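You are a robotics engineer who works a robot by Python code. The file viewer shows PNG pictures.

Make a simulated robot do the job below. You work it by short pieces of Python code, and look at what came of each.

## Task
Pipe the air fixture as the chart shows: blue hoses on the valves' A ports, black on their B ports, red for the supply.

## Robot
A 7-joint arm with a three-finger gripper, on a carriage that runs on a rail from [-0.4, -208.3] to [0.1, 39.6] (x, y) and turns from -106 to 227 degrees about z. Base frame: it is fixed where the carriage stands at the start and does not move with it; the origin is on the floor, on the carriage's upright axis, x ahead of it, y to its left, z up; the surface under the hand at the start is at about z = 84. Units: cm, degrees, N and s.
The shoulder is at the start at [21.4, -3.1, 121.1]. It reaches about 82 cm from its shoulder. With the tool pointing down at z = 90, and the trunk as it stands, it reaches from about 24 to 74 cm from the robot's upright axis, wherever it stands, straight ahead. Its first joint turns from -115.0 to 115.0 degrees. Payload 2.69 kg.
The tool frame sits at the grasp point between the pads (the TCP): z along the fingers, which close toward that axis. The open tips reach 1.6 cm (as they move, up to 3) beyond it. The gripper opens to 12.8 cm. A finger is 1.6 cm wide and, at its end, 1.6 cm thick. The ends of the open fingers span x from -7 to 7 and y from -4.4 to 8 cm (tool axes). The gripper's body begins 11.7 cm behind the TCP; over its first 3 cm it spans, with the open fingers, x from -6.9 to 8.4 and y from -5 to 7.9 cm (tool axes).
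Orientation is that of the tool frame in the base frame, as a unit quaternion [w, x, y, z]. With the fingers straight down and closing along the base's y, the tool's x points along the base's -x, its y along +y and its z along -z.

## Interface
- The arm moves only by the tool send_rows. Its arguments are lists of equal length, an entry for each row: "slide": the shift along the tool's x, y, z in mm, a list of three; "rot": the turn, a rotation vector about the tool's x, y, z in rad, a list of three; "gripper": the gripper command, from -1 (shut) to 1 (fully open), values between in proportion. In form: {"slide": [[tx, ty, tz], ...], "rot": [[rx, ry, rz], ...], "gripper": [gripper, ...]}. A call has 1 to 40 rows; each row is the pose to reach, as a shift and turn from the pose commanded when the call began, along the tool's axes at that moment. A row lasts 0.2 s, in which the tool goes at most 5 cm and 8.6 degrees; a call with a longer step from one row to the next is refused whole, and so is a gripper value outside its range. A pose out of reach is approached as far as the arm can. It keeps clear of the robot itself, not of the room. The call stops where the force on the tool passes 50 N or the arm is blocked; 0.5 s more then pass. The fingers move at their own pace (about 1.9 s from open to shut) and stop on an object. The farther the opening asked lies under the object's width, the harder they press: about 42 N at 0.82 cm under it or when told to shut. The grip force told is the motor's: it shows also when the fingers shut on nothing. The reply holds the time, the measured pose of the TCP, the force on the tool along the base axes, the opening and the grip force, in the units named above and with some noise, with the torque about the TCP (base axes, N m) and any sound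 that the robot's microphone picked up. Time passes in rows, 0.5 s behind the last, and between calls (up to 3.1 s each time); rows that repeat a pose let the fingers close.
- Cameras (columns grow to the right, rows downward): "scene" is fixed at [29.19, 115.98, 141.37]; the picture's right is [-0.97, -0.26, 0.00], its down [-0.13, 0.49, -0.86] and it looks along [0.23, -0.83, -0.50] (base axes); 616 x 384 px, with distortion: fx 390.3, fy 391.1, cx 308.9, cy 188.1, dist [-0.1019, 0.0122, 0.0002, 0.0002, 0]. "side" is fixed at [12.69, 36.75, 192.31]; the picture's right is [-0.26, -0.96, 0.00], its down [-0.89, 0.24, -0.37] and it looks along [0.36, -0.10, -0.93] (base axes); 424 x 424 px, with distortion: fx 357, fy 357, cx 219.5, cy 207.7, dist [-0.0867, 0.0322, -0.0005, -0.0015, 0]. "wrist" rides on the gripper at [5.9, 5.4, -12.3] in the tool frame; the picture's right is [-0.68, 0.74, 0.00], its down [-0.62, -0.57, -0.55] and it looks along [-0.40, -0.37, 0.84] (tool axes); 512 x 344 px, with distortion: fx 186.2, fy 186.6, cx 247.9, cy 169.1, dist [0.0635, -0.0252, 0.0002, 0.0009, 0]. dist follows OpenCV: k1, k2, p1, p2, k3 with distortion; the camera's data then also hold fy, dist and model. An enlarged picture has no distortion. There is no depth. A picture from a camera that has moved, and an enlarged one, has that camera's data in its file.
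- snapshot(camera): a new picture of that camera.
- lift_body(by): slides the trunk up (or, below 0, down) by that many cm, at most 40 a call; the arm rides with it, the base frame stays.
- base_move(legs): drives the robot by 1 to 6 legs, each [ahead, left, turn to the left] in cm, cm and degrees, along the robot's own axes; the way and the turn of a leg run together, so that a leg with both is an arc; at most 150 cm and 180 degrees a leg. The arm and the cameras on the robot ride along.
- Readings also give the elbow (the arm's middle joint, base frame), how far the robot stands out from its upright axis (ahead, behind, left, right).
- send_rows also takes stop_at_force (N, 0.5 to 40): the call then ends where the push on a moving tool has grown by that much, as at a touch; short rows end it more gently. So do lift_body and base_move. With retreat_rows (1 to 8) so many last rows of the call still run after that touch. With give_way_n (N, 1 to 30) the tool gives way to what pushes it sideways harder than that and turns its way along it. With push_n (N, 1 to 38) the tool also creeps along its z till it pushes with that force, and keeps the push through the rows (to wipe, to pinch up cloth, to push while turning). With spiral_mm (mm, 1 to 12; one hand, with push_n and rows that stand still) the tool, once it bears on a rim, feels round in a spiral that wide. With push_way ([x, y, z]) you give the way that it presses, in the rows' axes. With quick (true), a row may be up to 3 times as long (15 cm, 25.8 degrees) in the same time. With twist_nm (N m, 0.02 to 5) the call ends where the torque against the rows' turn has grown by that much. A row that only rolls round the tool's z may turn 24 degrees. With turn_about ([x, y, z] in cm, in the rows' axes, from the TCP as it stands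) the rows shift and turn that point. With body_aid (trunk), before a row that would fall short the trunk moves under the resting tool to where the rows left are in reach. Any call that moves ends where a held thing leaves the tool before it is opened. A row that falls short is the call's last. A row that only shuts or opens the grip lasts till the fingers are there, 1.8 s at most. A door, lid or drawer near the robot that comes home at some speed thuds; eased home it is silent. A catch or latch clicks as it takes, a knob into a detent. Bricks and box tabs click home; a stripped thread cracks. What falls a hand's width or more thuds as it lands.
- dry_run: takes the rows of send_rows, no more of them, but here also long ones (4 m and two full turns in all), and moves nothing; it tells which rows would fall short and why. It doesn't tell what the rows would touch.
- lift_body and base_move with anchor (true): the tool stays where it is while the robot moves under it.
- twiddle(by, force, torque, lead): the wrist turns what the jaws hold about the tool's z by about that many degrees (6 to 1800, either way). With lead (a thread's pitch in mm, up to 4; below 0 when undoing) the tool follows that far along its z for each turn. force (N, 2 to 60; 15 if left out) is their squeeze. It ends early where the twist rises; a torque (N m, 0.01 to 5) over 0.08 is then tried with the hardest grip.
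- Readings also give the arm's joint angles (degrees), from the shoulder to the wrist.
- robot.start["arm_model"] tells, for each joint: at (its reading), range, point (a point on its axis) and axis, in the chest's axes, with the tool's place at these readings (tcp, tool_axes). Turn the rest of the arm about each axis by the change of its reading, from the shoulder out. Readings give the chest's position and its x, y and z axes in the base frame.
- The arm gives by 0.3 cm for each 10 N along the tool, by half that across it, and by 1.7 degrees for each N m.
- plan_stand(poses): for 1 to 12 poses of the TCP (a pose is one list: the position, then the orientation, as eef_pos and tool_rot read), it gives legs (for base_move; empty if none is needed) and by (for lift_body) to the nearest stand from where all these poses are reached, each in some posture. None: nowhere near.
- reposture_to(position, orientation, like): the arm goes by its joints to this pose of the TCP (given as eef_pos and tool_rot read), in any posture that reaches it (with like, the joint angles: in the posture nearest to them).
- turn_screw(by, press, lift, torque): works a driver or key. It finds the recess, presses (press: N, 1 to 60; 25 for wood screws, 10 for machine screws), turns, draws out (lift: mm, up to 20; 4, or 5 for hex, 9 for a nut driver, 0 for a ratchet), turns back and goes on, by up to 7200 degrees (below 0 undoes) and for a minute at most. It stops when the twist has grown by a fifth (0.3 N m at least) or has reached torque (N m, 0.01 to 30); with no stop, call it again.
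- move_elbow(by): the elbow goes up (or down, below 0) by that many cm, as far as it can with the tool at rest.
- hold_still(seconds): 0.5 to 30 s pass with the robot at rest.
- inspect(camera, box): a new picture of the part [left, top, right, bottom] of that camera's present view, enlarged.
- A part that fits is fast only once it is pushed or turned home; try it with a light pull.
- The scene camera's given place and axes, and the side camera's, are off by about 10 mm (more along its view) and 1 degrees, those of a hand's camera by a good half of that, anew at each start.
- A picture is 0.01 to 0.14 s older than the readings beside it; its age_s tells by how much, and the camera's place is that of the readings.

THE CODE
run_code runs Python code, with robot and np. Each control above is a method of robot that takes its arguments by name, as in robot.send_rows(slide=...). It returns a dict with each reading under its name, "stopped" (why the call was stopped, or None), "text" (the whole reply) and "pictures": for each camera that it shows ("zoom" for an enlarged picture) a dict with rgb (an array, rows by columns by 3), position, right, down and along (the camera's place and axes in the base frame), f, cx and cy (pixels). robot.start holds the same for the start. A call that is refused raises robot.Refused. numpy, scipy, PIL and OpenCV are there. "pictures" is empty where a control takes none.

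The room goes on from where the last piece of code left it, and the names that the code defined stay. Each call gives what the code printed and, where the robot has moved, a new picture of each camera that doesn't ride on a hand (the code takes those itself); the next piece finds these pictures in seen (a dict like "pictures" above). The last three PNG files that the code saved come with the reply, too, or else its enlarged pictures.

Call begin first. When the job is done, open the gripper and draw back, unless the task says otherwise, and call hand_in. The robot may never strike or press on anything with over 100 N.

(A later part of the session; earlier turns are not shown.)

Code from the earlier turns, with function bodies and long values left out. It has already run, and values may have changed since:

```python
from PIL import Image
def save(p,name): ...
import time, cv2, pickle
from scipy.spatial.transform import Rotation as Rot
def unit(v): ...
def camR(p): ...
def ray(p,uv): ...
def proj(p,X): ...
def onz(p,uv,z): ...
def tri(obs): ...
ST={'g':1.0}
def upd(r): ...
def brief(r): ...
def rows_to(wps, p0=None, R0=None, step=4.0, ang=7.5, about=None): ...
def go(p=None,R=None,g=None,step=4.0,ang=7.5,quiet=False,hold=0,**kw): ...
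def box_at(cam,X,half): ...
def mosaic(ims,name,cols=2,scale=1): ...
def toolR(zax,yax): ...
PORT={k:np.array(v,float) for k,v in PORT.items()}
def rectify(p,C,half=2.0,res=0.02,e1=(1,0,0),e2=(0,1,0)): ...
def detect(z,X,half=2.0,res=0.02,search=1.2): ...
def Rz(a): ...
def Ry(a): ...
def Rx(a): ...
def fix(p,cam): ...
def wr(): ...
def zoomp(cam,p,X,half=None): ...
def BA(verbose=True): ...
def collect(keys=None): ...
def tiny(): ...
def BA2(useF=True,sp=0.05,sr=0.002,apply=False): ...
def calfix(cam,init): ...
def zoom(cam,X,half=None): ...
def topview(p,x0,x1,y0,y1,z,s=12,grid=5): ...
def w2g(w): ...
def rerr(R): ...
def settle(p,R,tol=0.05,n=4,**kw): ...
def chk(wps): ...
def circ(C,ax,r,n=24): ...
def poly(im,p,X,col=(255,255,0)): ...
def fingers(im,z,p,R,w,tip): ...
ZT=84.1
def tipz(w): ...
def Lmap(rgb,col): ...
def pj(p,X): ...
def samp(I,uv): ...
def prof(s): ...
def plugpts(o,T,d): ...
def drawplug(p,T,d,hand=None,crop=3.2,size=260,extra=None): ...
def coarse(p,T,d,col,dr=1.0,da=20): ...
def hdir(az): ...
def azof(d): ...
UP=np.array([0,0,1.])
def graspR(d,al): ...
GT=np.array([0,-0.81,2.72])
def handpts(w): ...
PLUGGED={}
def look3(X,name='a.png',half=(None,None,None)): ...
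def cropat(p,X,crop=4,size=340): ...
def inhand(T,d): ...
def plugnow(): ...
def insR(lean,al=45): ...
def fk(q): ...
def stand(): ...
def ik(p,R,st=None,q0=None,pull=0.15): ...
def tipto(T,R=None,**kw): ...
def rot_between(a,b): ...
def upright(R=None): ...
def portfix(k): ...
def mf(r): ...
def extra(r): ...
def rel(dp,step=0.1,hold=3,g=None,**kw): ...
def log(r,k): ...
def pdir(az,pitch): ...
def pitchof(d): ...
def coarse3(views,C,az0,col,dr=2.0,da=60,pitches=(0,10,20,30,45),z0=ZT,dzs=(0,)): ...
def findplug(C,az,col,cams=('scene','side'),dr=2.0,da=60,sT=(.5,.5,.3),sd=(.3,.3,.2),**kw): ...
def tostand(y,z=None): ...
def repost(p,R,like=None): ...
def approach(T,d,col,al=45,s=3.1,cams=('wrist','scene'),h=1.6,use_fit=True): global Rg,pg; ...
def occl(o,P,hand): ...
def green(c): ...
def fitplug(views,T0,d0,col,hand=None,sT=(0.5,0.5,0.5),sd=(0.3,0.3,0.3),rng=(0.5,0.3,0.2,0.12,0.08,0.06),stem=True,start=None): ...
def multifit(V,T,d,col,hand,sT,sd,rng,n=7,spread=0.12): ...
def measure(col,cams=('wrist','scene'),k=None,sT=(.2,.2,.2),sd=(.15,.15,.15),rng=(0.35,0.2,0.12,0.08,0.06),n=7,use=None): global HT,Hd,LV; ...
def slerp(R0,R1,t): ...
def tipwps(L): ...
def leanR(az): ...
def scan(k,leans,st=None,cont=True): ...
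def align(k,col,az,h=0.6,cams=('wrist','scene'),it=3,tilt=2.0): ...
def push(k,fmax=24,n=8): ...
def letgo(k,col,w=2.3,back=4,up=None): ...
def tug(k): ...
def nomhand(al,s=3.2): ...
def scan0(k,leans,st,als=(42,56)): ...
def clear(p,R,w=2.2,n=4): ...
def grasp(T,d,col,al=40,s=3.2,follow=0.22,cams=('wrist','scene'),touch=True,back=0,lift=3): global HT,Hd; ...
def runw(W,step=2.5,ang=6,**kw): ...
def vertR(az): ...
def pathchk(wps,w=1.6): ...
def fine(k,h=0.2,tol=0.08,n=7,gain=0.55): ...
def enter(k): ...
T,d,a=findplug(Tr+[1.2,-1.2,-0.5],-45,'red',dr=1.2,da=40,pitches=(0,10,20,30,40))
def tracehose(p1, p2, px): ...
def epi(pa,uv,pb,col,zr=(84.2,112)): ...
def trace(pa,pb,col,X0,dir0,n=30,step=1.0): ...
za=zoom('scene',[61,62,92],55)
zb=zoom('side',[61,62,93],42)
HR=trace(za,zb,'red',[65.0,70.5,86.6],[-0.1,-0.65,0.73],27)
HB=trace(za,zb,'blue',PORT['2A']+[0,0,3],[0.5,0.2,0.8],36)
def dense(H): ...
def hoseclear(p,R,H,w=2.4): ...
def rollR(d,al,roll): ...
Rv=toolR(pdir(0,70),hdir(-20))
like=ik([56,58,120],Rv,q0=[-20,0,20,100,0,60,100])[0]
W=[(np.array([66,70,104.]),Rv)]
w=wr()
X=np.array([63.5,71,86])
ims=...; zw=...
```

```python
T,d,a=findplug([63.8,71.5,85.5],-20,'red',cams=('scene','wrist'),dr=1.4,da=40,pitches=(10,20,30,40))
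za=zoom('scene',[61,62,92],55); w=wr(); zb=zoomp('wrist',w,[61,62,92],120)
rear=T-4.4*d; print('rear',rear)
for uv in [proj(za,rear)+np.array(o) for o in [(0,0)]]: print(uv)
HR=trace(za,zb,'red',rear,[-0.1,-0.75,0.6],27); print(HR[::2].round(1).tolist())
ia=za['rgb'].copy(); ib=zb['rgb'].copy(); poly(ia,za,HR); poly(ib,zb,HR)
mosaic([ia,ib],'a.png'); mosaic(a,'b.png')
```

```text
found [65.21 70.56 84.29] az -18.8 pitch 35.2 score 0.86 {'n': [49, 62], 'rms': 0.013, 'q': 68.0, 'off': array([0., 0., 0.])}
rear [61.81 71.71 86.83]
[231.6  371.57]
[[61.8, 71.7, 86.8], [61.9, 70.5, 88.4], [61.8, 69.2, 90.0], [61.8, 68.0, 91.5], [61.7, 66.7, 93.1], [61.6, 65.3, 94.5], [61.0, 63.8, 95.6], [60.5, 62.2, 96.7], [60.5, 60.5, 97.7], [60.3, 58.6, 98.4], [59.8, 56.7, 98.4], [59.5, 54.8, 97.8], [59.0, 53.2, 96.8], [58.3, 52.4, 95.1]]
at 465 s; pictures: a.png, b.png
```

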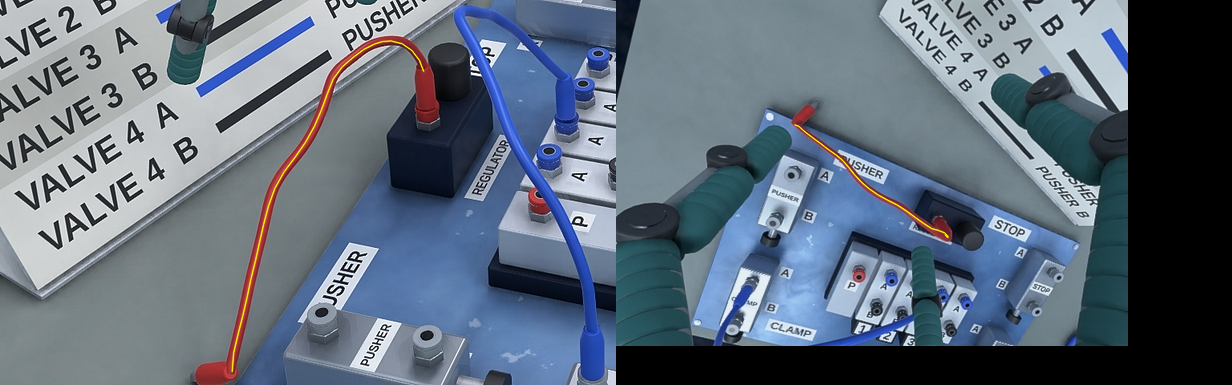

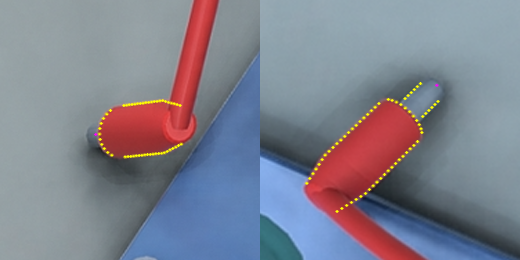

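```python
zc=zoom('scene',[50,60,98],60); zd=zoomp('wrist',w,[50,60,98],150)
HB=trace(zc,zd,'blue',PORT['2A']+[0,0,3],[0.5,0.2,0.8],36); print(HB[::3].round(1).tolist())
res=[]
for s_ in (1.9,2.3,2.7,3.0):
  for al in (40,50,58,66):
    for roll in (-30,-15,0,15):
        R=rollR(d,al,roll); p=T-s_*d-R@(GT-[0,0,0.2]); P,N=handpts(2.3); zmin=(p+P@R.T)[:,2].min()-ZT
        hc=hoseclear(p,R,HR,2.3); c=clear(p,R,2.3,1)[0]
        if hc[0]>-0.35 and zmin>0 and c[0]>0:
            q,e=ik(p,R,(39,0,122),q0=[-35,5,70,50,-25,50,130]); print(s_,al,roll,'low %.2f'%zmin,hc,c,q.round(),round(e,1))
tiny()
```

```text
[[49.3, 50.5, 94.3]]
1.9 40 -15 low 0.34 (-0.33, 'A') (0.09, 'plate', 'Atip') [-44.  10.  78.  47. -40.  66. 128.] 0.0
1.9 50 -15 low 0.43 (0.24, 'A') (0.06, 'plate', 'Atip') [-35.   1.  90.  16. -39.  93. 108.] 0.9
1.9 58 -15 low 0.45 (0.66, 'A') (0.18, 'plate', 'Atip') [-27.  -6.  90.  16. -36.  98. 104.] 3.3
1.9 66 -15 low 0.18 (1.02, 'A') (0.26, 'plate', 'Atip') [-24.  -7.  91.  14. -33. 103. 100.] 5.4
2.3 50 -15 low 0.66 (-0.06, 'A') (0.22, 'plate', 'Atip') [-34.  -0.  90.  16. -40.  94. 108.] 0.8
2.3 58 -15 low 0.68 (0.32, 'A') (0.24, 'plate', 'Btip') [-26.  -8.  90.  15. -37.  99. 104.] 3.1
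2.3 66 -15 low 0.41 (0.65, 'A') (0.22, 'plate', 'Btip') [-25.  -5.  90.  15. -33. 102. 100.] 5.1
2.3 66 0 low 0.50 (0.51, 'A') (0.03, 'plate', 'Atip') [-17. -11.  93.   9. -23. 101. 104.] 2.1
2.7 58 0 low 1.22 (-0.32, 'A') (0.22, 'plate', 'Atip') [-30.   3.  82.  32. -21.  81. 112.] 0.0
2.7 66 -15 low 0.64 (0.29, 'A') (0.08, 'plate', 'Btip') [-25.  -5.  90.  15. -34. 103. 100.] 5.0
2.7 66 0 low 0.73 (0.14, 'A') (0.18, 'plate', 'Atip') [-18. -10.  93.   9. -23. 101. 104.] 1.8
3.0 58 -15 low 1.08 (-0.28, 'A') (0.02, 'plate', 'Btip') [-21. -15.  92.   9. -38. 104. 104.] 2.9
3.0 66 -15 low 0.81 (0.02, 'A') (0.15, 'plate', 'Btip') [-25.  -6.  90.  15. -34. 104. 100.] 4.9
3.0 66 0 low 0.91 (-0.13, 'A') (0.33, 'plate', 'Atip') [-33.  10.  87.  22. -20.  93. 102.] 1.6
at 465 s; pictures: t.png
```

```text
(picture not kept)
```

```python
r=go(ST['p']+[0,0,6],g=w2g(2.4),quiet=True)
r=upd(robot.lift_body(by=-6)); brief(r); print(stand())
Rg=graspR(d,56); pg=T-2.75*d-Rg@(GT-[0,0,0.15]); hd=unit(d*[1,1,0])
W=[(pg+0.6*hd+[0,0,12],Rg),(pg+0.6*hd+[0,0,2.5],Rg)]
if pathchk(W+[(pg,Rg)],2.4):
    runw(W,step=1.5)
    V=[zoom('scene',T-2*d),zoom('wrist',T-2*d,40)]; V[1]['so']=0.08; hand=(ST['p'],ST['R'],2.4)
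    T2,d2,info=multifit(V,T,d,'red',hand,(.4,.4,.1),(.15,.15,.15),(0.4,0.25,0.15,0.1,0.06)); print(T2,azof(d2),pitchof(d2),info)
    mosaic([drawplug(v,T2,d2,hand,crop=4,size=320) for v in V],'a.png')
```

```text
pos [ 63.89  62.05 105.83] F [ 0.5 -0.4  0.4] T [-0.02  0.    0.01] w 2.5 gf 0.0 stop None J [-42.9  25.5  30.7  95.5 -20.9  40.7 126.3]
(39.2, 0.5, 120.17)
[(0.29, 'plate', 'Atip'), (1.92, 'PU', 'A'), (2.86, 'PUA', 'A'), (9.0, 'table', 'Ctip')] every row is in reach
at [64.4, 71.05, 90.95] err 0.25 0.1 J [-32.2, 5.9, 72.8, 41.1, -21.4, 79.2, 112.7] w 2.5 F [0.39 0.12 0.04]
[64.87 70.75 84.25] -15.423908628044076 34.24517923648187 {'n': [50, 55], 'rms': 0.012, 'q': 61.1, 'off': array([-0.02, -0.09,  0.03])}
at 472 s; pictures: scene, side, a.png
```

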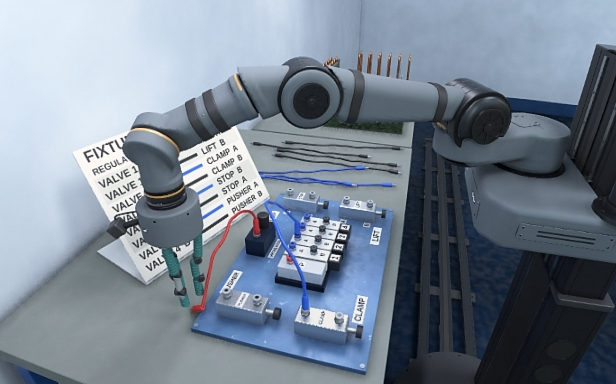

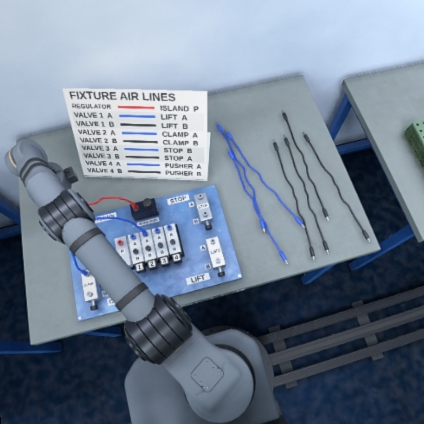

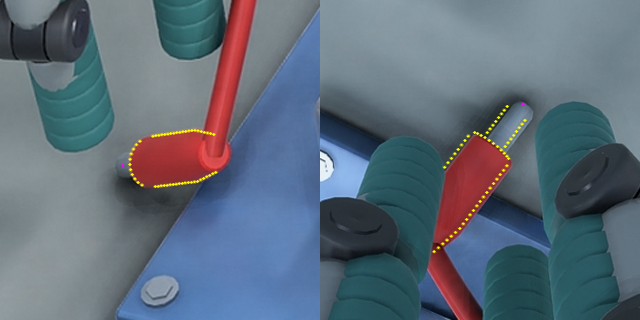

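```python
def nudge(p,tol=0.1,n=5,gain=0.6,**kw):
    for i in range(n):
        e=ST['p']-p
        if np.linalg.norm(e)<tol: break
        r=rel(-e*(gain if np.linalg.norm(e)<0.6 else 0.9),step=0.25,hold=2,**kw)
        if r['stopped']: print('stopped',mf(r)); break
    return ST['p']-p
T,d=T2,d2; Rg=graspR(d,56); pg=T-2.75*d-Rg@(GT-[0,0,0.15]); hd=unit(d*[1,1,0]); print(clear(pg,Rg,2.5,3))
r=go(pg+0.6*hd+[0,0,1.6],Rg,step=0.5,quiet=True); print(nudge(pg+0.6*hd+[0,0,1.4]))
print(nudge(pg+0.6*hd+[0,0,0.05],stop_at_force=4)); print(nudge(pg+[0,0,0.05],stop_at_force=4))
V=[zoom('scene',T-2*d),zoom('wrist',T-2*d,40)]; V[1]['so']=0.08; hand=(ST['p'],ST['R'],2.5)
T2,d2,info=multifit(V,T,d,'red',hand,(.4,.4,.1),(.15,.15,.15),(0.4,0.25,0.15,0.1,0.06)); print(T2,azof(d2),pitchof(d2),info,inhand(T2,d2),mf(ST['r']))
mosaic([drawplug(v,T2+v['off'],d2,hand,crop=4,size=320) for v in V],'a.png')
```

```text
[(0.2, 'plate', 'Atip'), (1.54, 'PU', 'A'), (2.47, 'PUA', 'A')]
[0.03 0.06 0.03]
[0.02 0.03 0.01]
[-0.04  0.08 -0.03]
[64.86 71.25 84.29] -12.084878614601346 32.650112359562286 {'n': [25, 35], 'rms': 0.02, 'q': 27.6, 'off': array([ 0.  ,  0.01, -0.  ])} (array([0.42, 1.4 , 4.09]), array([0.05, 0.84, 0.53])) [-0.18  0.03 -0.18]
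at 483 s; pictures: scene, side, a.png
```

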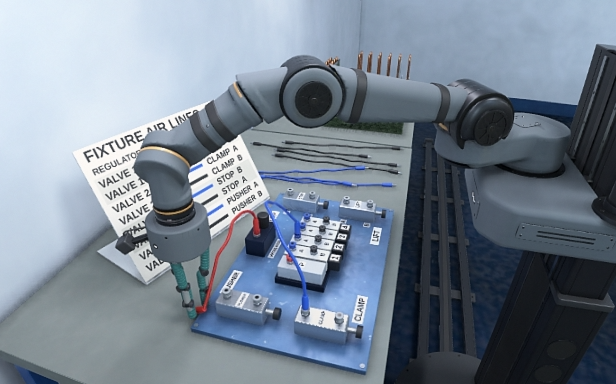

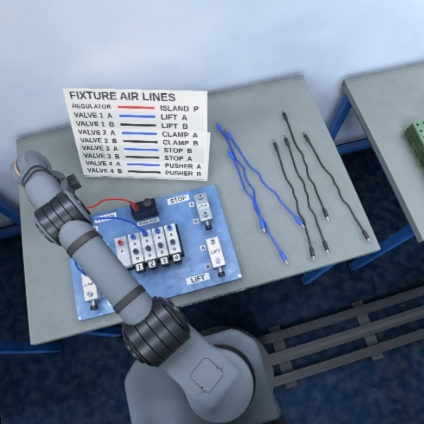

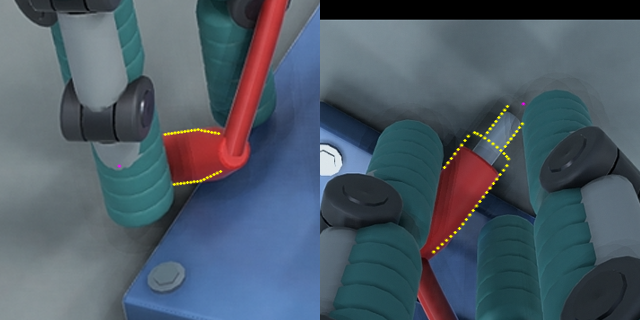

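```python
r=rel([0,0,0],g=-1,hold=3); print(r['width'],mf(r))
HT,Hd=inhand(T2-0.45*d2,d2); HT[0]=0.1
r=rel([0.5,0,3],step=1); print(r['width'],mf(r),extra(r))
a=measure('red',n=12,sT=(.3,.3,.3),sd=(.2,.2,.2)); mosaic(a,'a.png')
```

```text
1.32 [ 0.01 -0.16 -0.23]
1.32 [ 0.13 -0.1   0.11] 
plug [64.97 70.68 87.36] [ 0.74 -0.28 -0.62] {'n': [20, 34], 'rms': 0.015, 'q': 30.4, 'off': array([ 0.01,  0.  , -0.01])} hand [-0.16  1.03  4.1 ] [-0.08  0.79  0.61]
at 492 s; pictures: scene, side, a.png
```

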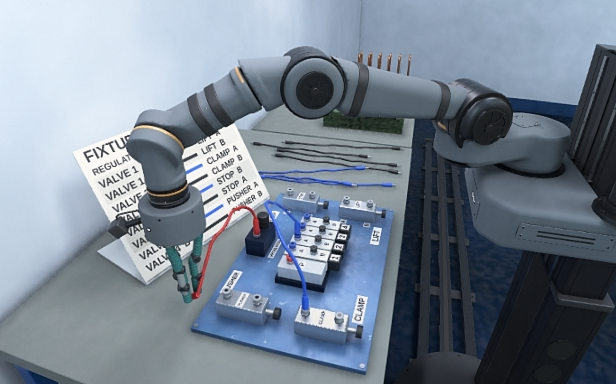

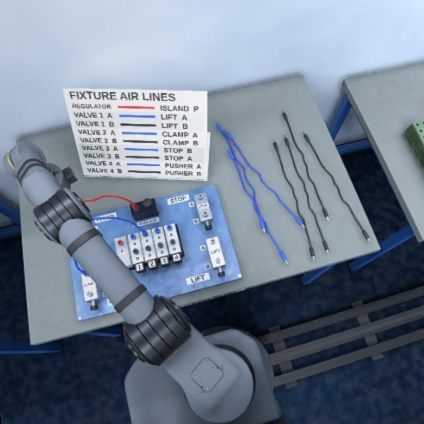

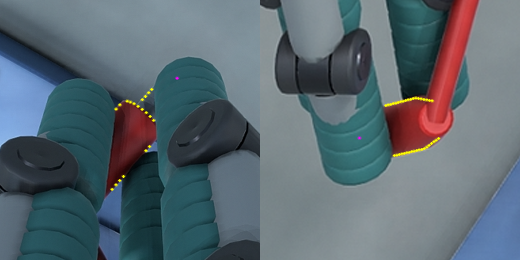

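```python
Ri=leanR(165)
W=tipwps([([64.5,69,92],ST['R']),([63,67,99],vertR(40)),([61,65,105],vertR(85)),([55,63,108],vertR(125)),([48,60,108],slerp(vertR(160),Ri,0.4))])
if pathchk(W):
    runw(W,step=1.5,ang=5,stop_at_force=8)
    r=upd(robot.base_move(legs=[[0,-18,0]],anchor=True)); brief(r); print(stand())
    W=tipwps([([47.5,58.5,103],Ri),(PORT['P']+[0,0,4],Ri)])
    if pathchk(W+tipwps([(PORT['P']+[0,0,-0.8],Ri)])): runw(W,step=1.2,ang=4)
    a=measure('red',n=12,sT=(.3,.3,.3),sd=(.2,.2,.2)); mosaic(a+[cropat(zoom('scene',[52,58,96],50),np.array([52,58,96.]),11,340)],'a.png',cols=3)
```

```text
[(3.39, 'PU', 'Atip'), (3.93, 'PUA', 'Atip'), (4.96, 'plate', 'Atip'), (9.0, 'table', 'Ctip')] every row is in reach
at [47.24, 60.01, 112.21] err 0.26 0.4 J [-17.3, -31.1, 1.4, 123.5, -41.2, 57.9, -24.8] w 1.34 F [-0.24 -0.06 -0.05]
pos [ 47.36  59.76 112.06] F [0.3 0.2 0.8] T [ 0.02  0.03 -0.03] w 1.34 gf 42.0 stop None J [-33.9 -26.   24.9  89.4 -44.1  74.6 -24.5]
(20.97, 0.5, 120.1)
[(0.21, 'P', 'Ctip'), (0.84, 'isl', 'Ctip'), (2.06, '1A', 'Btip'), (4.1, '1B', 'Ctip')] every row is in reach
at [45.89, 59.02, 98.66] err 0.24 0.5 J [-36.4, -43.4, 48.2, 112.0, -88.3, 66.4, 42.4] w 1.34 F [-0.09  0.5  -0.12]
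plug [48.41 58.49 95.38] [-0.02 -0.   -1.  ] {'n': [17, 24], 'rms': 0.008, 'q': 26.2, 'off': array([0.  , 0.01, 0.  ])} hand [-0.27  0.99  4.04] [-0.07  0.8   0.6 ]
at 528 s; pictures: scene, side, a.png
```

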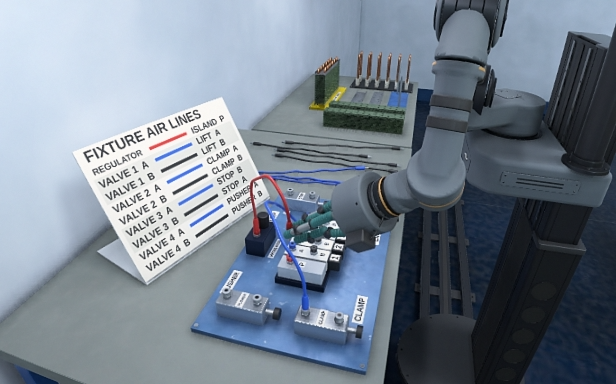

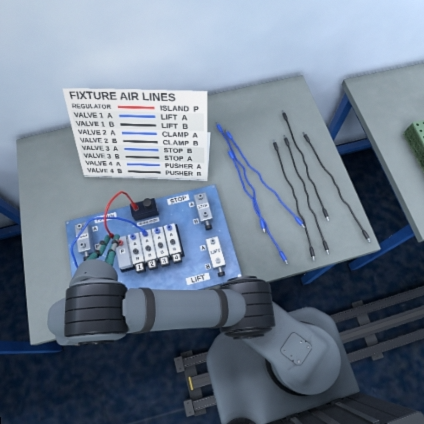

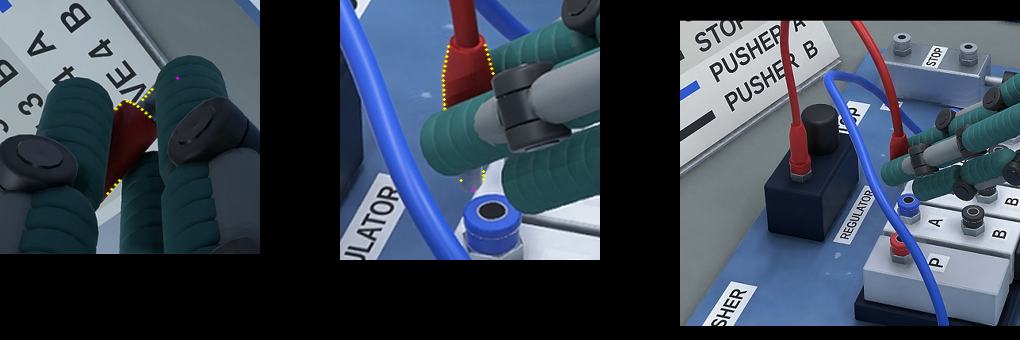

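```python
k='P'; a=align(k,'red',170,it=2)
ok=enter(k); print(ok)
X=PORT[k]+[0,0,1]
mosaic(a+[cropat(zoom('wrist',X,34),X,3,260),cropat(zoom('scene',X),X,3,260)],'a.png',cols=4)
```

```text
plug [48.55 58.27 93.36] [ 0.02 -0.   -1.  ] {'n': [16, 27], 'rms': 0.009, 'q': 27.2, 'off': array([-0.  ,  0.03,  0.01])} hand [-0.34  0.96  4.01] [-0.07  0.78  0.62]  vs port [0.01 0.06 2.09] port seen by wrist off [-0.03  0.05 -0.03] s=0.77; plug off [-0.    0.03  0.01]
plug [48.66 58.04 91.71] [-0.02 -0.01 -1.  ] {'n': [18, 27], 'rms': 0.016, 'q': 24.6, 'off': array([-0.  , -0.04, -0.04])} hand [-0.17  1.13  4.07] [-0.06  0.8   0.6 ]  vs port [ 0.12 -0.16  0.44] port seen by wrist off [-0.04 -0.02 -0.11] s=0.15; plug off [-0.01 -0.04 -0.04]
lean 170 alpha 53 [(-0.13, 'P', 'Ctip'), (0.34, 'isl', 'Ctip'), (1.45, '1A', 'Btip'), (2.53, '1B', 'C')] F [-0.12  0.17 -0.38]
fine 4 [-0.02 -0.04  0.22] [-0.43 -0.08  0.  ]
tip [-0.07  0.15 -0.43] F [-3.  -0.5  1.9] T [-0.05  0.02 -0.03] w 1.47 
True
at 547 s; pictures: scene, side, a.png
```

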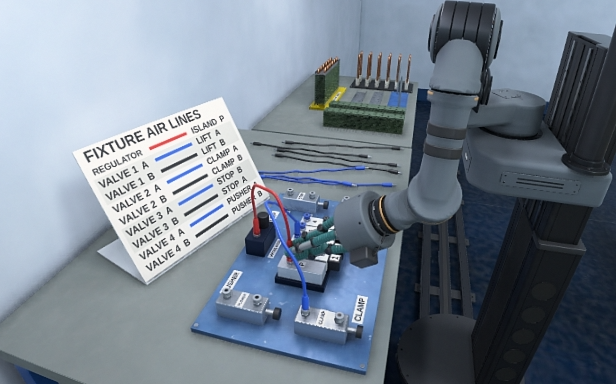

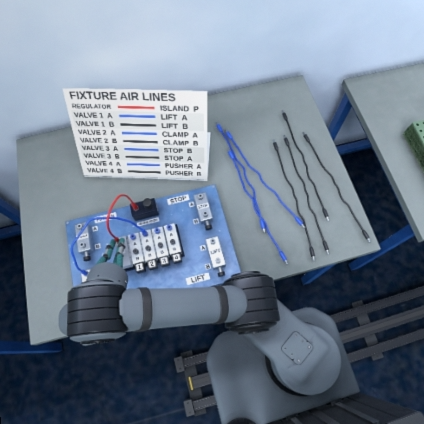

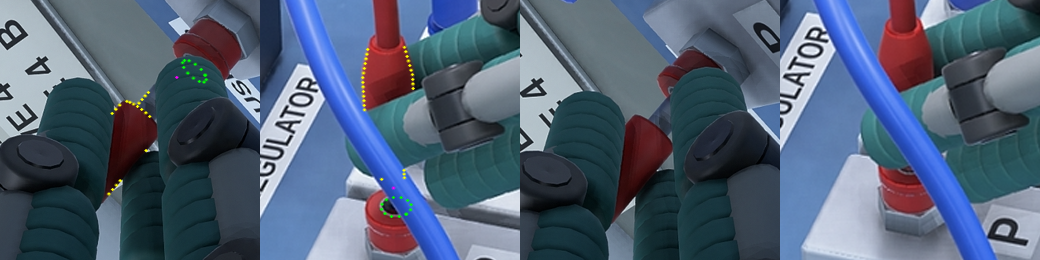

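```python
a=measure('red',k=k,n=14,sT=(.4,.4,.4),sd=(.25,.25,.25))
mosaic([cropat(LV[0],X,2.2,400),cropat(LV[1],X,2.2,400)]+[cv2.resize(x,(400,400)) for x in a[:1]],'a.png',cols=3)
```

```text
plug [48.46 58.26 90.88] [-0.03 -0.02 -1.  ] {'n': [31, 19], 'rms': 0.019, 'q': 26.5, 'off': array([ 0., -0.,  0.])} hand [-0.07  1.1   4.05] [-0.05  0.8   0.59]  vs port [-0.08  0.06 -0.39] port seen by wrist off [ 0.04 -0.34 -0.1 ] s=0.13; plug off [ 0. -0.  0.]
at 550 s; pictures: a.png
```

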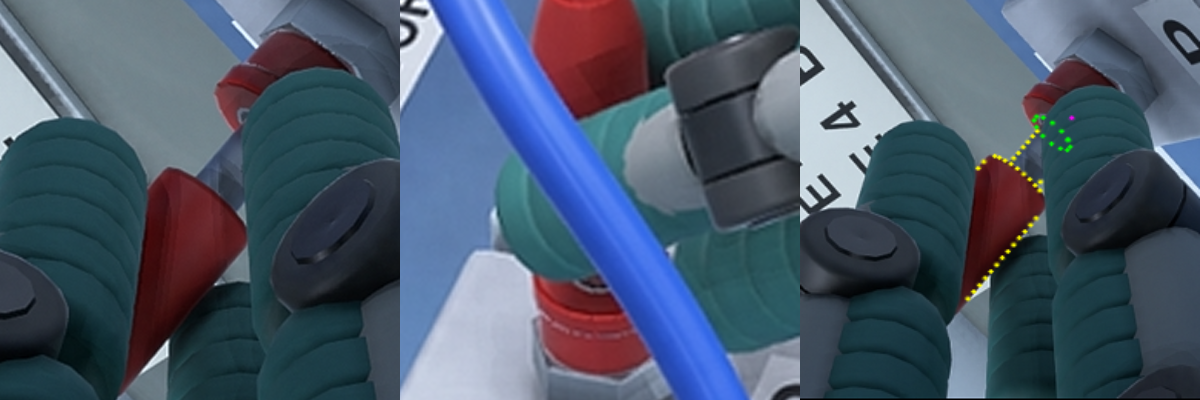

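```python
print(push(k,fmax=22))
mosaic([cropat(zoom('wrist',X,34),X,2.5,300),cropat(zoom('scene',X),X,2.5,300)],'a.png')
```

```text
tip [-0.11 -0.17 -0.61] F [-1.8 -0.8  4.5] T [-0.03 -0.04 -0.01] w 1.47 
tip [-0.13 -0.07 -0.81] F [-2.1  0.3  6.2] T [ 0.02 -0.11 -0.02] w 1.47 
tip [-0.18 -0.07 -0.96] F [-1.7 -0.6  9. ] T [-0.11 -0.21 -0.04] w 1.47 
tip [-0.17 -0.15 -1.09] F [-0.7  0.1 14.2] T [-0.04 -0.39  0.  ] w 1.47 
tip [-0.22 -0.03 -1.36] F [-0.   0.3 15.5] T [-0.05 -0.32 -0.01] w 1.4 heard: snap
True
at 562 s; pictures: scene, side, a.png
```

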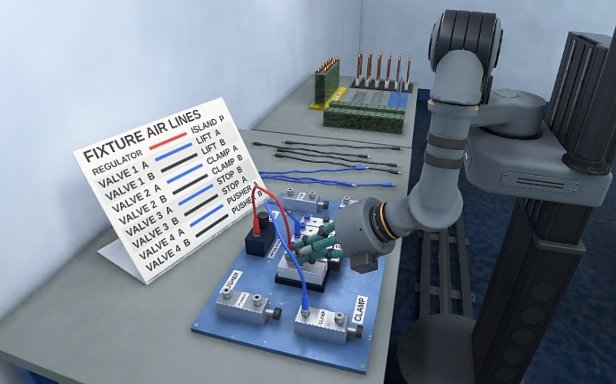

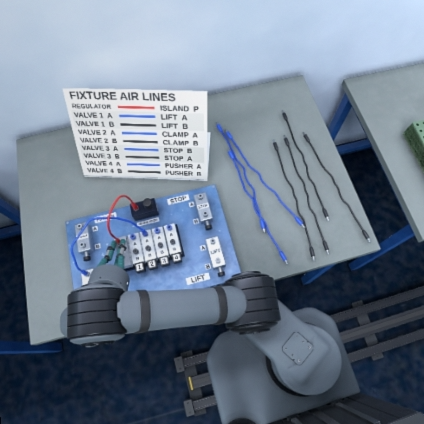

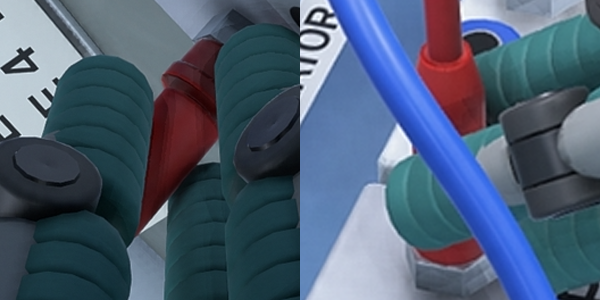

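```python
def letgo(k,col,w=2.0,back=4,up=None):
    r=rel([0,0,0.1],g=w2g(w),hold=2); f0=mf(r)
    r=rel(-ST['R'][:,2]*back+[0,0,1.0],step=0.6,hold=2,stop_at_force=8); print('open F',f0,'back F',mf(r),extra(r)); PLUGGED[k]=col
    if up is not None: r=rel(up,step=2,hold=2,stop_at_force=10); print('up F',mf(r),extra(r))
if tug(k):
    letgo(k,'red',up=[-1,0,14])
    r=go([42,52,120],vertR(150),g=w2g(2.3),quiet=True)
    z=zoom('side',[58,2,84.6],88); Image.fromarray(topview(z,25,92,-20,28,84.6,s=10)).save('a.png')
    save(zoom('scene',[50,56,94],60),'b.png')
```

```text
tip [-0.19 -0.04 -1.33] F [-3.1 -1.3 -5.9] T [ 0.02  0.19 -0.04] w 1.4 
holds
open F [-0.13  0.02  0.13] back F [-0.19 -0.08  0.4 ] 
up F [ 0.01  0.2  -0.45]
at 581 s; pictures: scene, side, a.png, b.png
```

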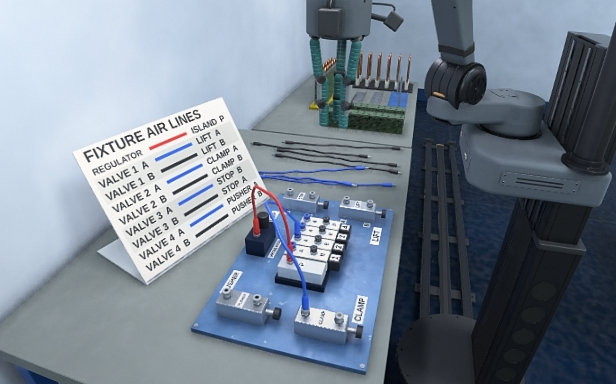

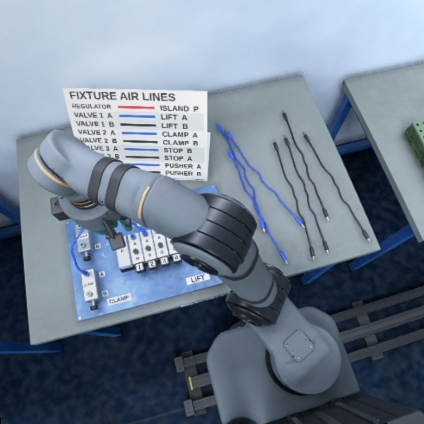

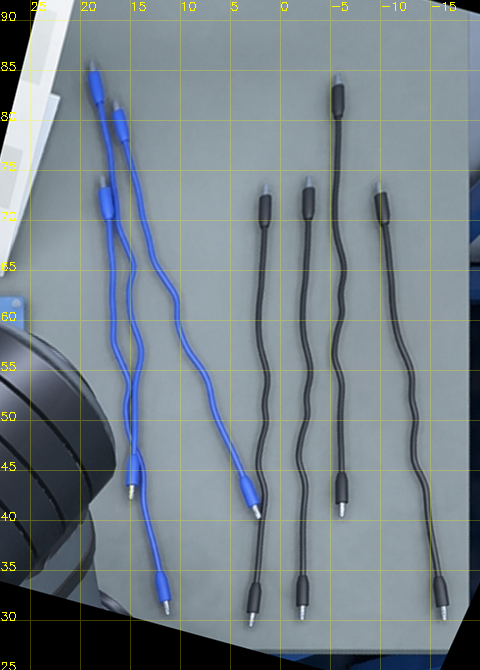

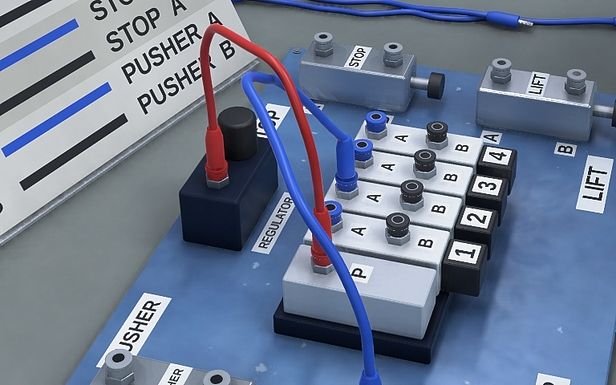

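```python
def tostand(y,z=None):
    y0,h0,z0=stand()
    if abs(y-y0)>1.5 or abs(h0)>3:
        r=upd(robot.base_move(legs=[[0,float(y-y0),float(-h0)]]))
        if r['stopped']: brief(r)
    z0=stand()[2]
    if z is not None and abs(z-z0)>0.7:
        if z<z0: go(ST['p']+[0,0,z0-z],quiet=True); z0=stand()[2]
        r=upd(robot.lift_body(by=float(z-z0)))
        if r['stopped']: brief(r)
    print('stand',stand(),ST['p'])
tostand(0,123)
T,d,a=findplug([32.7,11.7,84.7],192,'blue',dr=1.0,da=16,pitches=(0,))
Rg=graspR(d,40); pg=T-3.2*d-Rg@GT; print(clear(pg,Rg),ik(pg,Rg))
W=[(np.array([44,16,112.]),vertR(180)),(pg+[3,0,12],Rg),(pg+[0,0,5],Rg)]
if pathchk(W+[(pg,Rg)],2.3):
    runw(W,step=3.5,ang=7); a+=grasp(T,d,'blue')
mosaic(a,'a.png',cols=4)
```

```text
stand (-0.06, 0.3, 122.95) [ 41.84  30.72 123.2 ]
found [30.44 11.19 84.73] az -168.9 pitch -0.6 score 0.95 {'n': [62, 68], 'rms': 0.017, 'q': 71.7, 'off': array([0., 0., 0.])}
[(1.5, 'table', 'A'), (9.78, 'plate', 'body'), (10.52, 'LIA', 'box'), (10.88, 'LI', 'box')] (array([  -7.46,  -14.38,   75.69,   90.68,  -11.65,   75.49, -108.28]), 2.0481485798750904e-14)
[(1.47, 'table', 'A'), (9.78, 'plate', 'body'), (10.52, 'LIA', 'box'), (12.3, 'chart', 'body')] every row is in reach
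at [35.26, 12.08, 92.0] err 0.14 0.4 J [-1.0, -23.6, 67.1, 95.4, -11.4, 79.9, -108.1] w 2.31 F [-0.12  0.02  0.17]
touch [-0.21 -0.02  0.12] True
closed w 1.31 F [-0.16  0.79  2.29] 
lifted w 1.31 F [-0.34  0.03 -0.35] 
plug [30.52 11.21 87.63] [-0.98 -0.19 -0.02] {'n': [21, 46], 'rms': 0.006, 'q': 42.2, 'off': array([ 0.03,  0.02, -0.02])} hand [-0.08  1.07  5.16] [-0.    0.62  0.79]
at 601 s; pictures: scene, side, a.png
```

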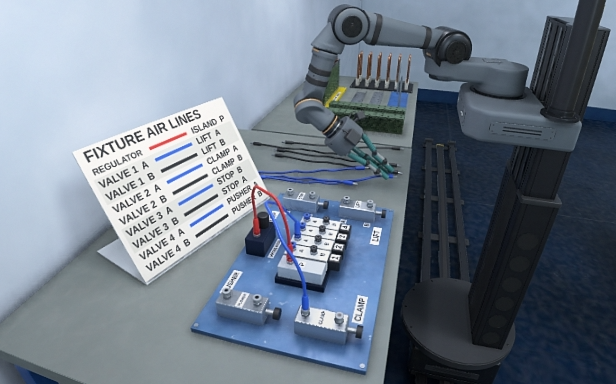

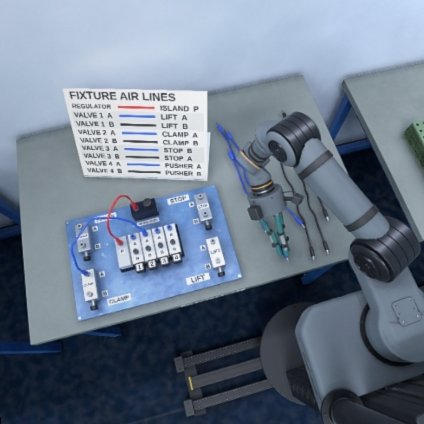

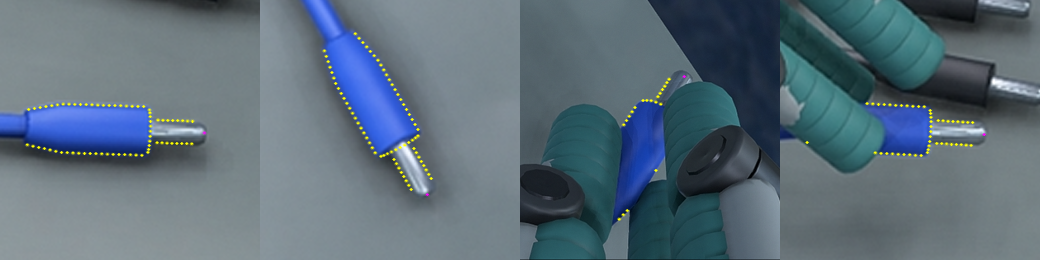

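```python
W=tipwps([([34,15,98],ST['R']),([40,19,112],slerp(ST['R'],vertR(180),0.5)),([42,22,118],vertR(170))])
if pathchk(W): runw(W,step=1.5,ang=4)
save(zoom('scene',[52,15,98],85),'a.png')
```

```text
[(6.4, 'table', 'A'), (11.26, 'plate', 'A'), (12.1, 'chart', 'body'), (15.71, 'LIB', 'Atip')] every row is in reach
at [43.26, 21.65, 123.05] err 0.26 0.4 J [-12.3, -27.1, 3.3, 96.2, -29.2, 96.8, -70.1] w 1.31 F [ 0.07  0.21 -0.19]
at 612 s; pictures: scene, side, a.png
```

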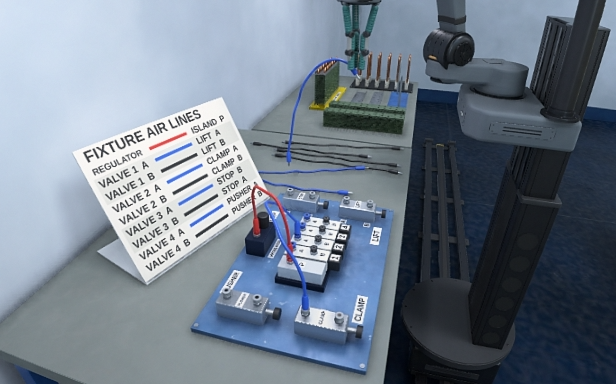

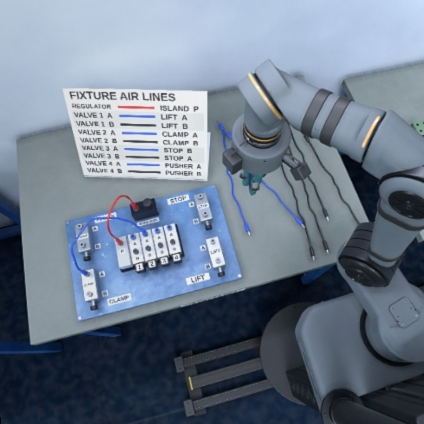

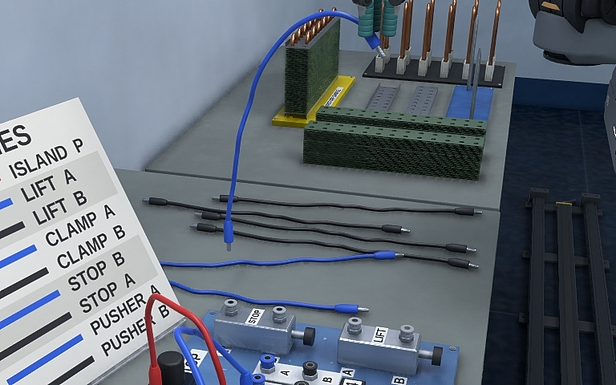

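```python
a=measure('blue')
W=tipwps([([36,26,114],leanR(125)),([29.5,24,109],leanR(110)),([30,24.5,106],leanR(110)),([36,30,104],leanR(120)),([43,37,100],leanR(145)),([48.5,42.3,96.5],leanR(165))])
if pathchk(W+tipwps([(PORT['4A']+[0,0,-1.4],leanR(165))])):
    runw(W[:2],step=2.5,ang=5); s0=zoom('scene',[42,15,95],75)
    runw(W[2:],step=1.2,ang=3)
    a+=measure('blue',cams=('wrist','scene','side'))
    mosaic([s0,zoom('scene',[44,28,92],60)],'b.png'); mosaic(a,'a.png',cols=5)
```

```text
plug [ 42.22  21.78 117.98] [-0.64  0.09 -0.77] {'n': [27, 50], 'rms': 0.01, 'q': 47.5, 'off': array([-0.06, -0.02, -0.03])} hand [0.04 1.02 5.08] [0.02 0.64 0.77] 
[(0.7, '4A', 'Ctip'), (0.83, '4B', 'Ctip'), (1.38, 'isl', 'Ctip'), (2.86, '3A', 'Ctip')] every row is in reach
at [28.48, 26.52, 113.7] err 0.31 0.3 J [-50.2, -28.3, 19.6, 114.7, -49.9, 98.4, 39.2] w 1.31 F [-0.13 -0.13 -0.46]
at [45.81, 42.85, 101.29] err 0.41 0.5 J [-42.4, -31.0, 45.6, 102.3, -73.9, 56.8, 31.9] w 1.31 F [-0.01 -0.22  0.21]
plug [48.19 42.4  96.64] [-0.01  0.03 -1.  ] {'n': [19, 34, 9], 'rms': 0.013, 'q': 34.3, 'off': array([-0.02,  0.01, -0.04])} hand [-0.12  1.13  5.12] [-0.    0.66  0.75]
at 636 s; pictures: scene, side, b.png, a.png
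```

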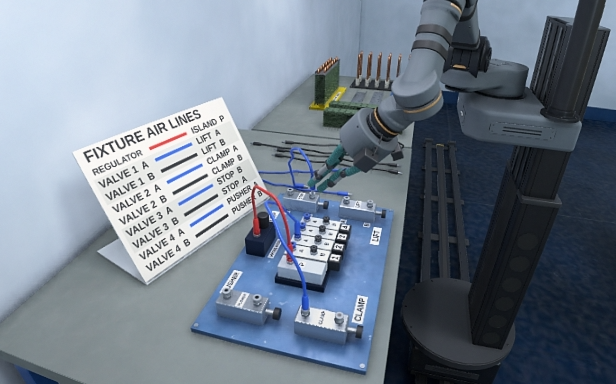

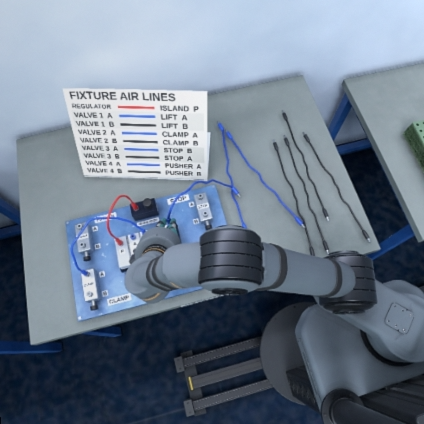

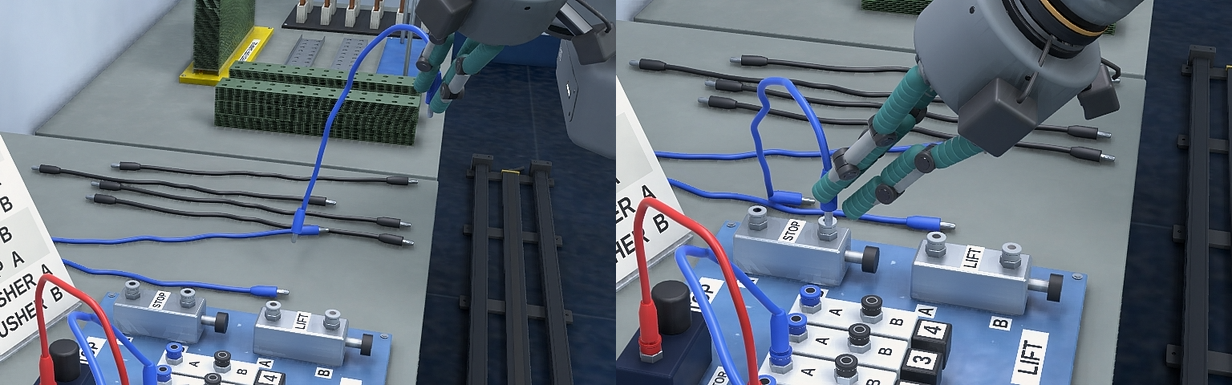

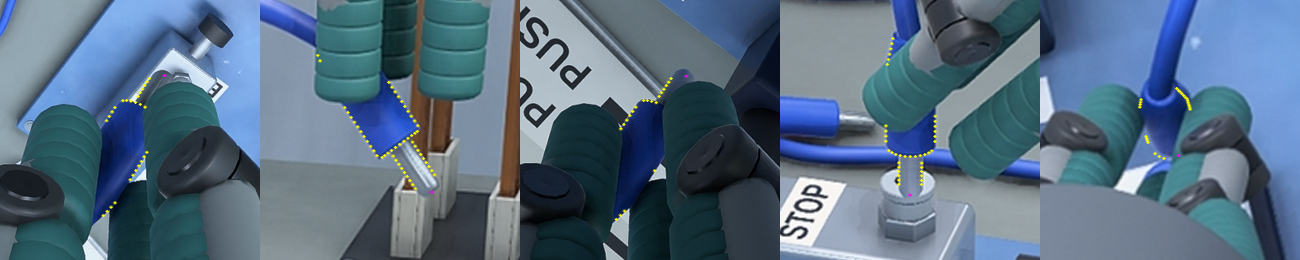

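```python
def tiltR(R,az,ang): # plug's rear leans toward az
    return Rot.from_rotvec(np.cross(UP,hdir(az))*np.radians(ang)).as_matrix()@R
R1=leanR(160); R2=tiltR(R1,-120,55)
W=tipwps([([48,38,108],R1),([50,38,117],R1),([52,40,121],R2)])
W2=tipwps([([48,38,114],R1)])
if pathchk(W+W2):
    runw(W,step=2,ang=5); r=upd(robot.hold_still(seconds=3)); s0=zoom('scene',[48,25,104],85); t0=robot.snapshot(camera='side')['pictures']['side']
    runw(W2,step=1,ang=4); r=upd(robot.hold_still(seconds=2))
    mosaic([s0,zoom('scene',[48,25,104],85)],'a.png')
```

```text
[(8.03, '4B', 'Ctip'), (8.45, '4A', 'Ctip'), (8.77, '3B', 'Ctip'), (9.0, 'table', 'Ctip')] every row is in reach
at [47.78, 37.85, 123.17] err 0.18 0.4 J [-32.0, -49.7, 7.7, 141.6, -120.6, 70.9, 96.9] w 1.33 F [-0.32 -0.13 -0.06]
at [45.59, 38.7, 118.47] err 0.14 0.6 J [-46.1, -25.1, 21.4, 99.3, -68.2, 80.9, -0.5] w 1.26 F [ 0.   -0.3  -0.34]
at 659 s; pictures: scene, side, a.png
```

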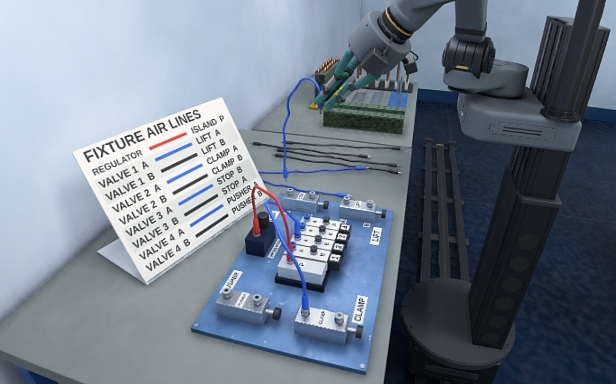

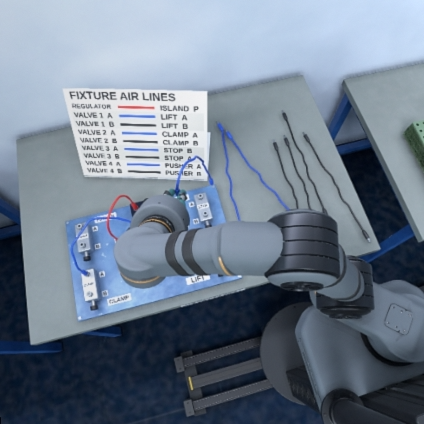

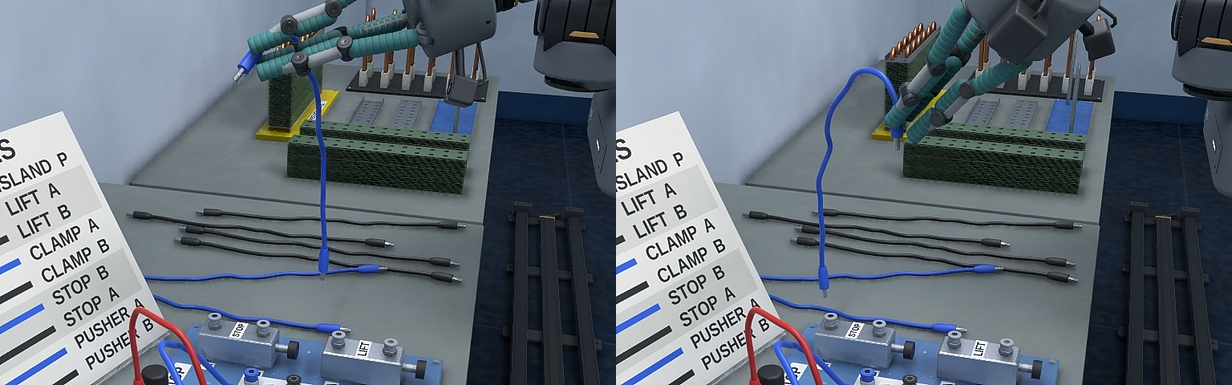

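```python
a=measure('blue')
R1=leanR(135)
W=tipwps([([52,26,113],R1),([55,21,108],R1),([54.5,24,105],R1),([52.5,31,100],R1),([50.5,38,95.5],R1),(PORT['4A']+[0,0,2.5],R1)])
if pathchk(W+tipwps([(PORT['4A']+[0,0,-1.4],R1)])):
    runw(W,step=1.2,ang=3)
    k='4A'; a=align(k,'blue',135,cams=('wrist','scene','side'),it=2)
    save(zoom('side',[57,22,90],40),'b.png'); mosaic(a,'a.png',cols=5)
```

```text
plug [ 47.87  37.87 113.96] [-0.02  0.   -1.  ] {'n': [22, 40], 'rms': 0.014, 'q': 36.3, 'off': array([-0.05,  0.01, -0.09])} hand [-0.    1.15  4.99] [0.01 0.68 0.74] 
[(0.63, '4A', 'Ctip'), (1.07, '3A', 'Ctip'), (1.29, 'isl', 'Ctip'), (2.56, '4B', 'Ctip')] every row is in reach
at [47.75, 44.78, 98.43] err 0.31 0.2 J [-55.1, -11.7, 69.9, 55.0, -67.4, 92.5, 11.7] w 1.26 F [-0.14 -0.01 -0.25]
plug [49.37 43.17 91.82] [-0.    0.02 -1.  ] {'n': [16, 25, 26], 'rms': 0.02, 'q': 33.5, 'off': array([-0.  ,  0.09, -0.08])} hand [-0.14  1.18  5.13] [-0.01  0.69  0.73]  vs port [0.06 0.08 0.54] port seen by wrist off [-0.03  0.1  -0.11] s=0.80; plug off [-0.01  0.09 -0.07]
lean 135 alpha 43 [(0.8, '4A', 'Ctip'), (1.13, '3A', 'Ctip'), (1.46, 'isl', 'Ctip'), (1.61, '3B', 'C')] F [-0.03  0.13 -0.55]
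at 685 s; pictures: scene, side, b.png, a.png
```

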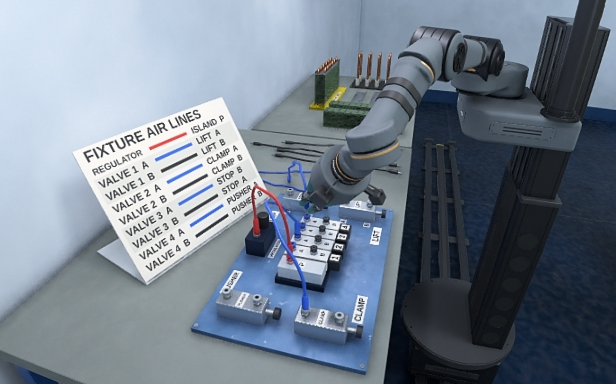

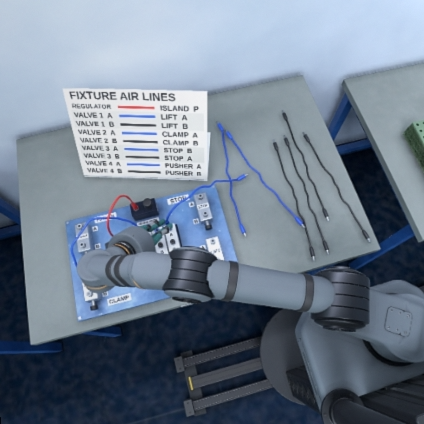

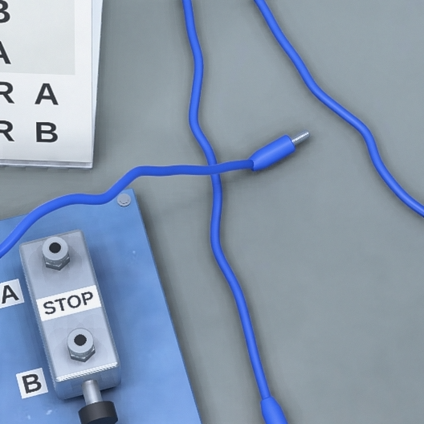

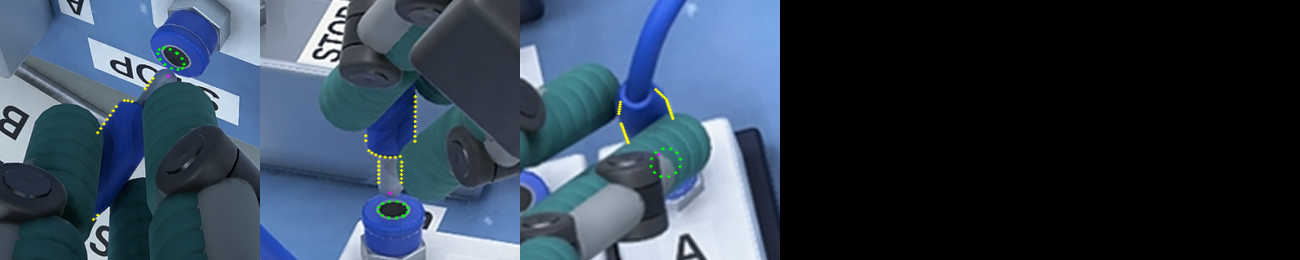

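```python
def finish(k,col,up,w=2.0):
    if not enter(k): print('NOT ENTERED'); return False
    if not push(k): print('NO SNAP'); return False
    if not tug(k): return False
    letgo(k,col,w=w,up=up); return True
if finish(k,'blue',[-2,-2,13]):
    r=go([44,46,118],vertR(135),g=w2g(2.4),quiet=True)
    z=zoom('side',[62,15,85],36); Image.fromarray(topview(z,50,72,3,28,84.7,s=18,grid=2)).save('a.png')
```

```text
fine 4 [-0.01 -0.05  0.19] [-0.32 -0.29 -0.21]
tip [ 0.11  0.05 -0.4 ] F [ 2.1 -1.   3.3] T [-0.09 -0.15  0.04] w 1.26 
tip [ 0.11 -0.14 -0.82] F [ 2.2 -0.2  4.2] T [-0.05 -0.14  0.  ] w 1.26 
tip [ 0.1   0.05 -0.94] F [2.4 0.  8.1] T [-0.1  -0.23  0.05] w 1.26 
tip [ 0.18  0.08 -1.01] F [ 2.  -0.  10.7] T [-0.19 -0.28  0.05] w 1.26 
tip [ 0.16 -0.03 -1.02] F [ 0.9 -0.6 14.8] T [-0.3  -0.34 -0.02] w 1.26 
tip [ 0.12  0.14 -1.45] F [ 1.1 -0.6 12.1] T [-0.22 -0.25  0.02] w 1.26 heard: snap
tip [-0.01 -0.11 -1.33] F [ 1.8  0.5 -8. ] T [0.15 0.09 0.02] w 1.26 
holds
open F [-0.23  0.12  0.14] back F [ 0.18 -0.22  0.37] 
up F [0.21 0.47 0.36]
at 722 s; pictures: scene, side, a.png
```

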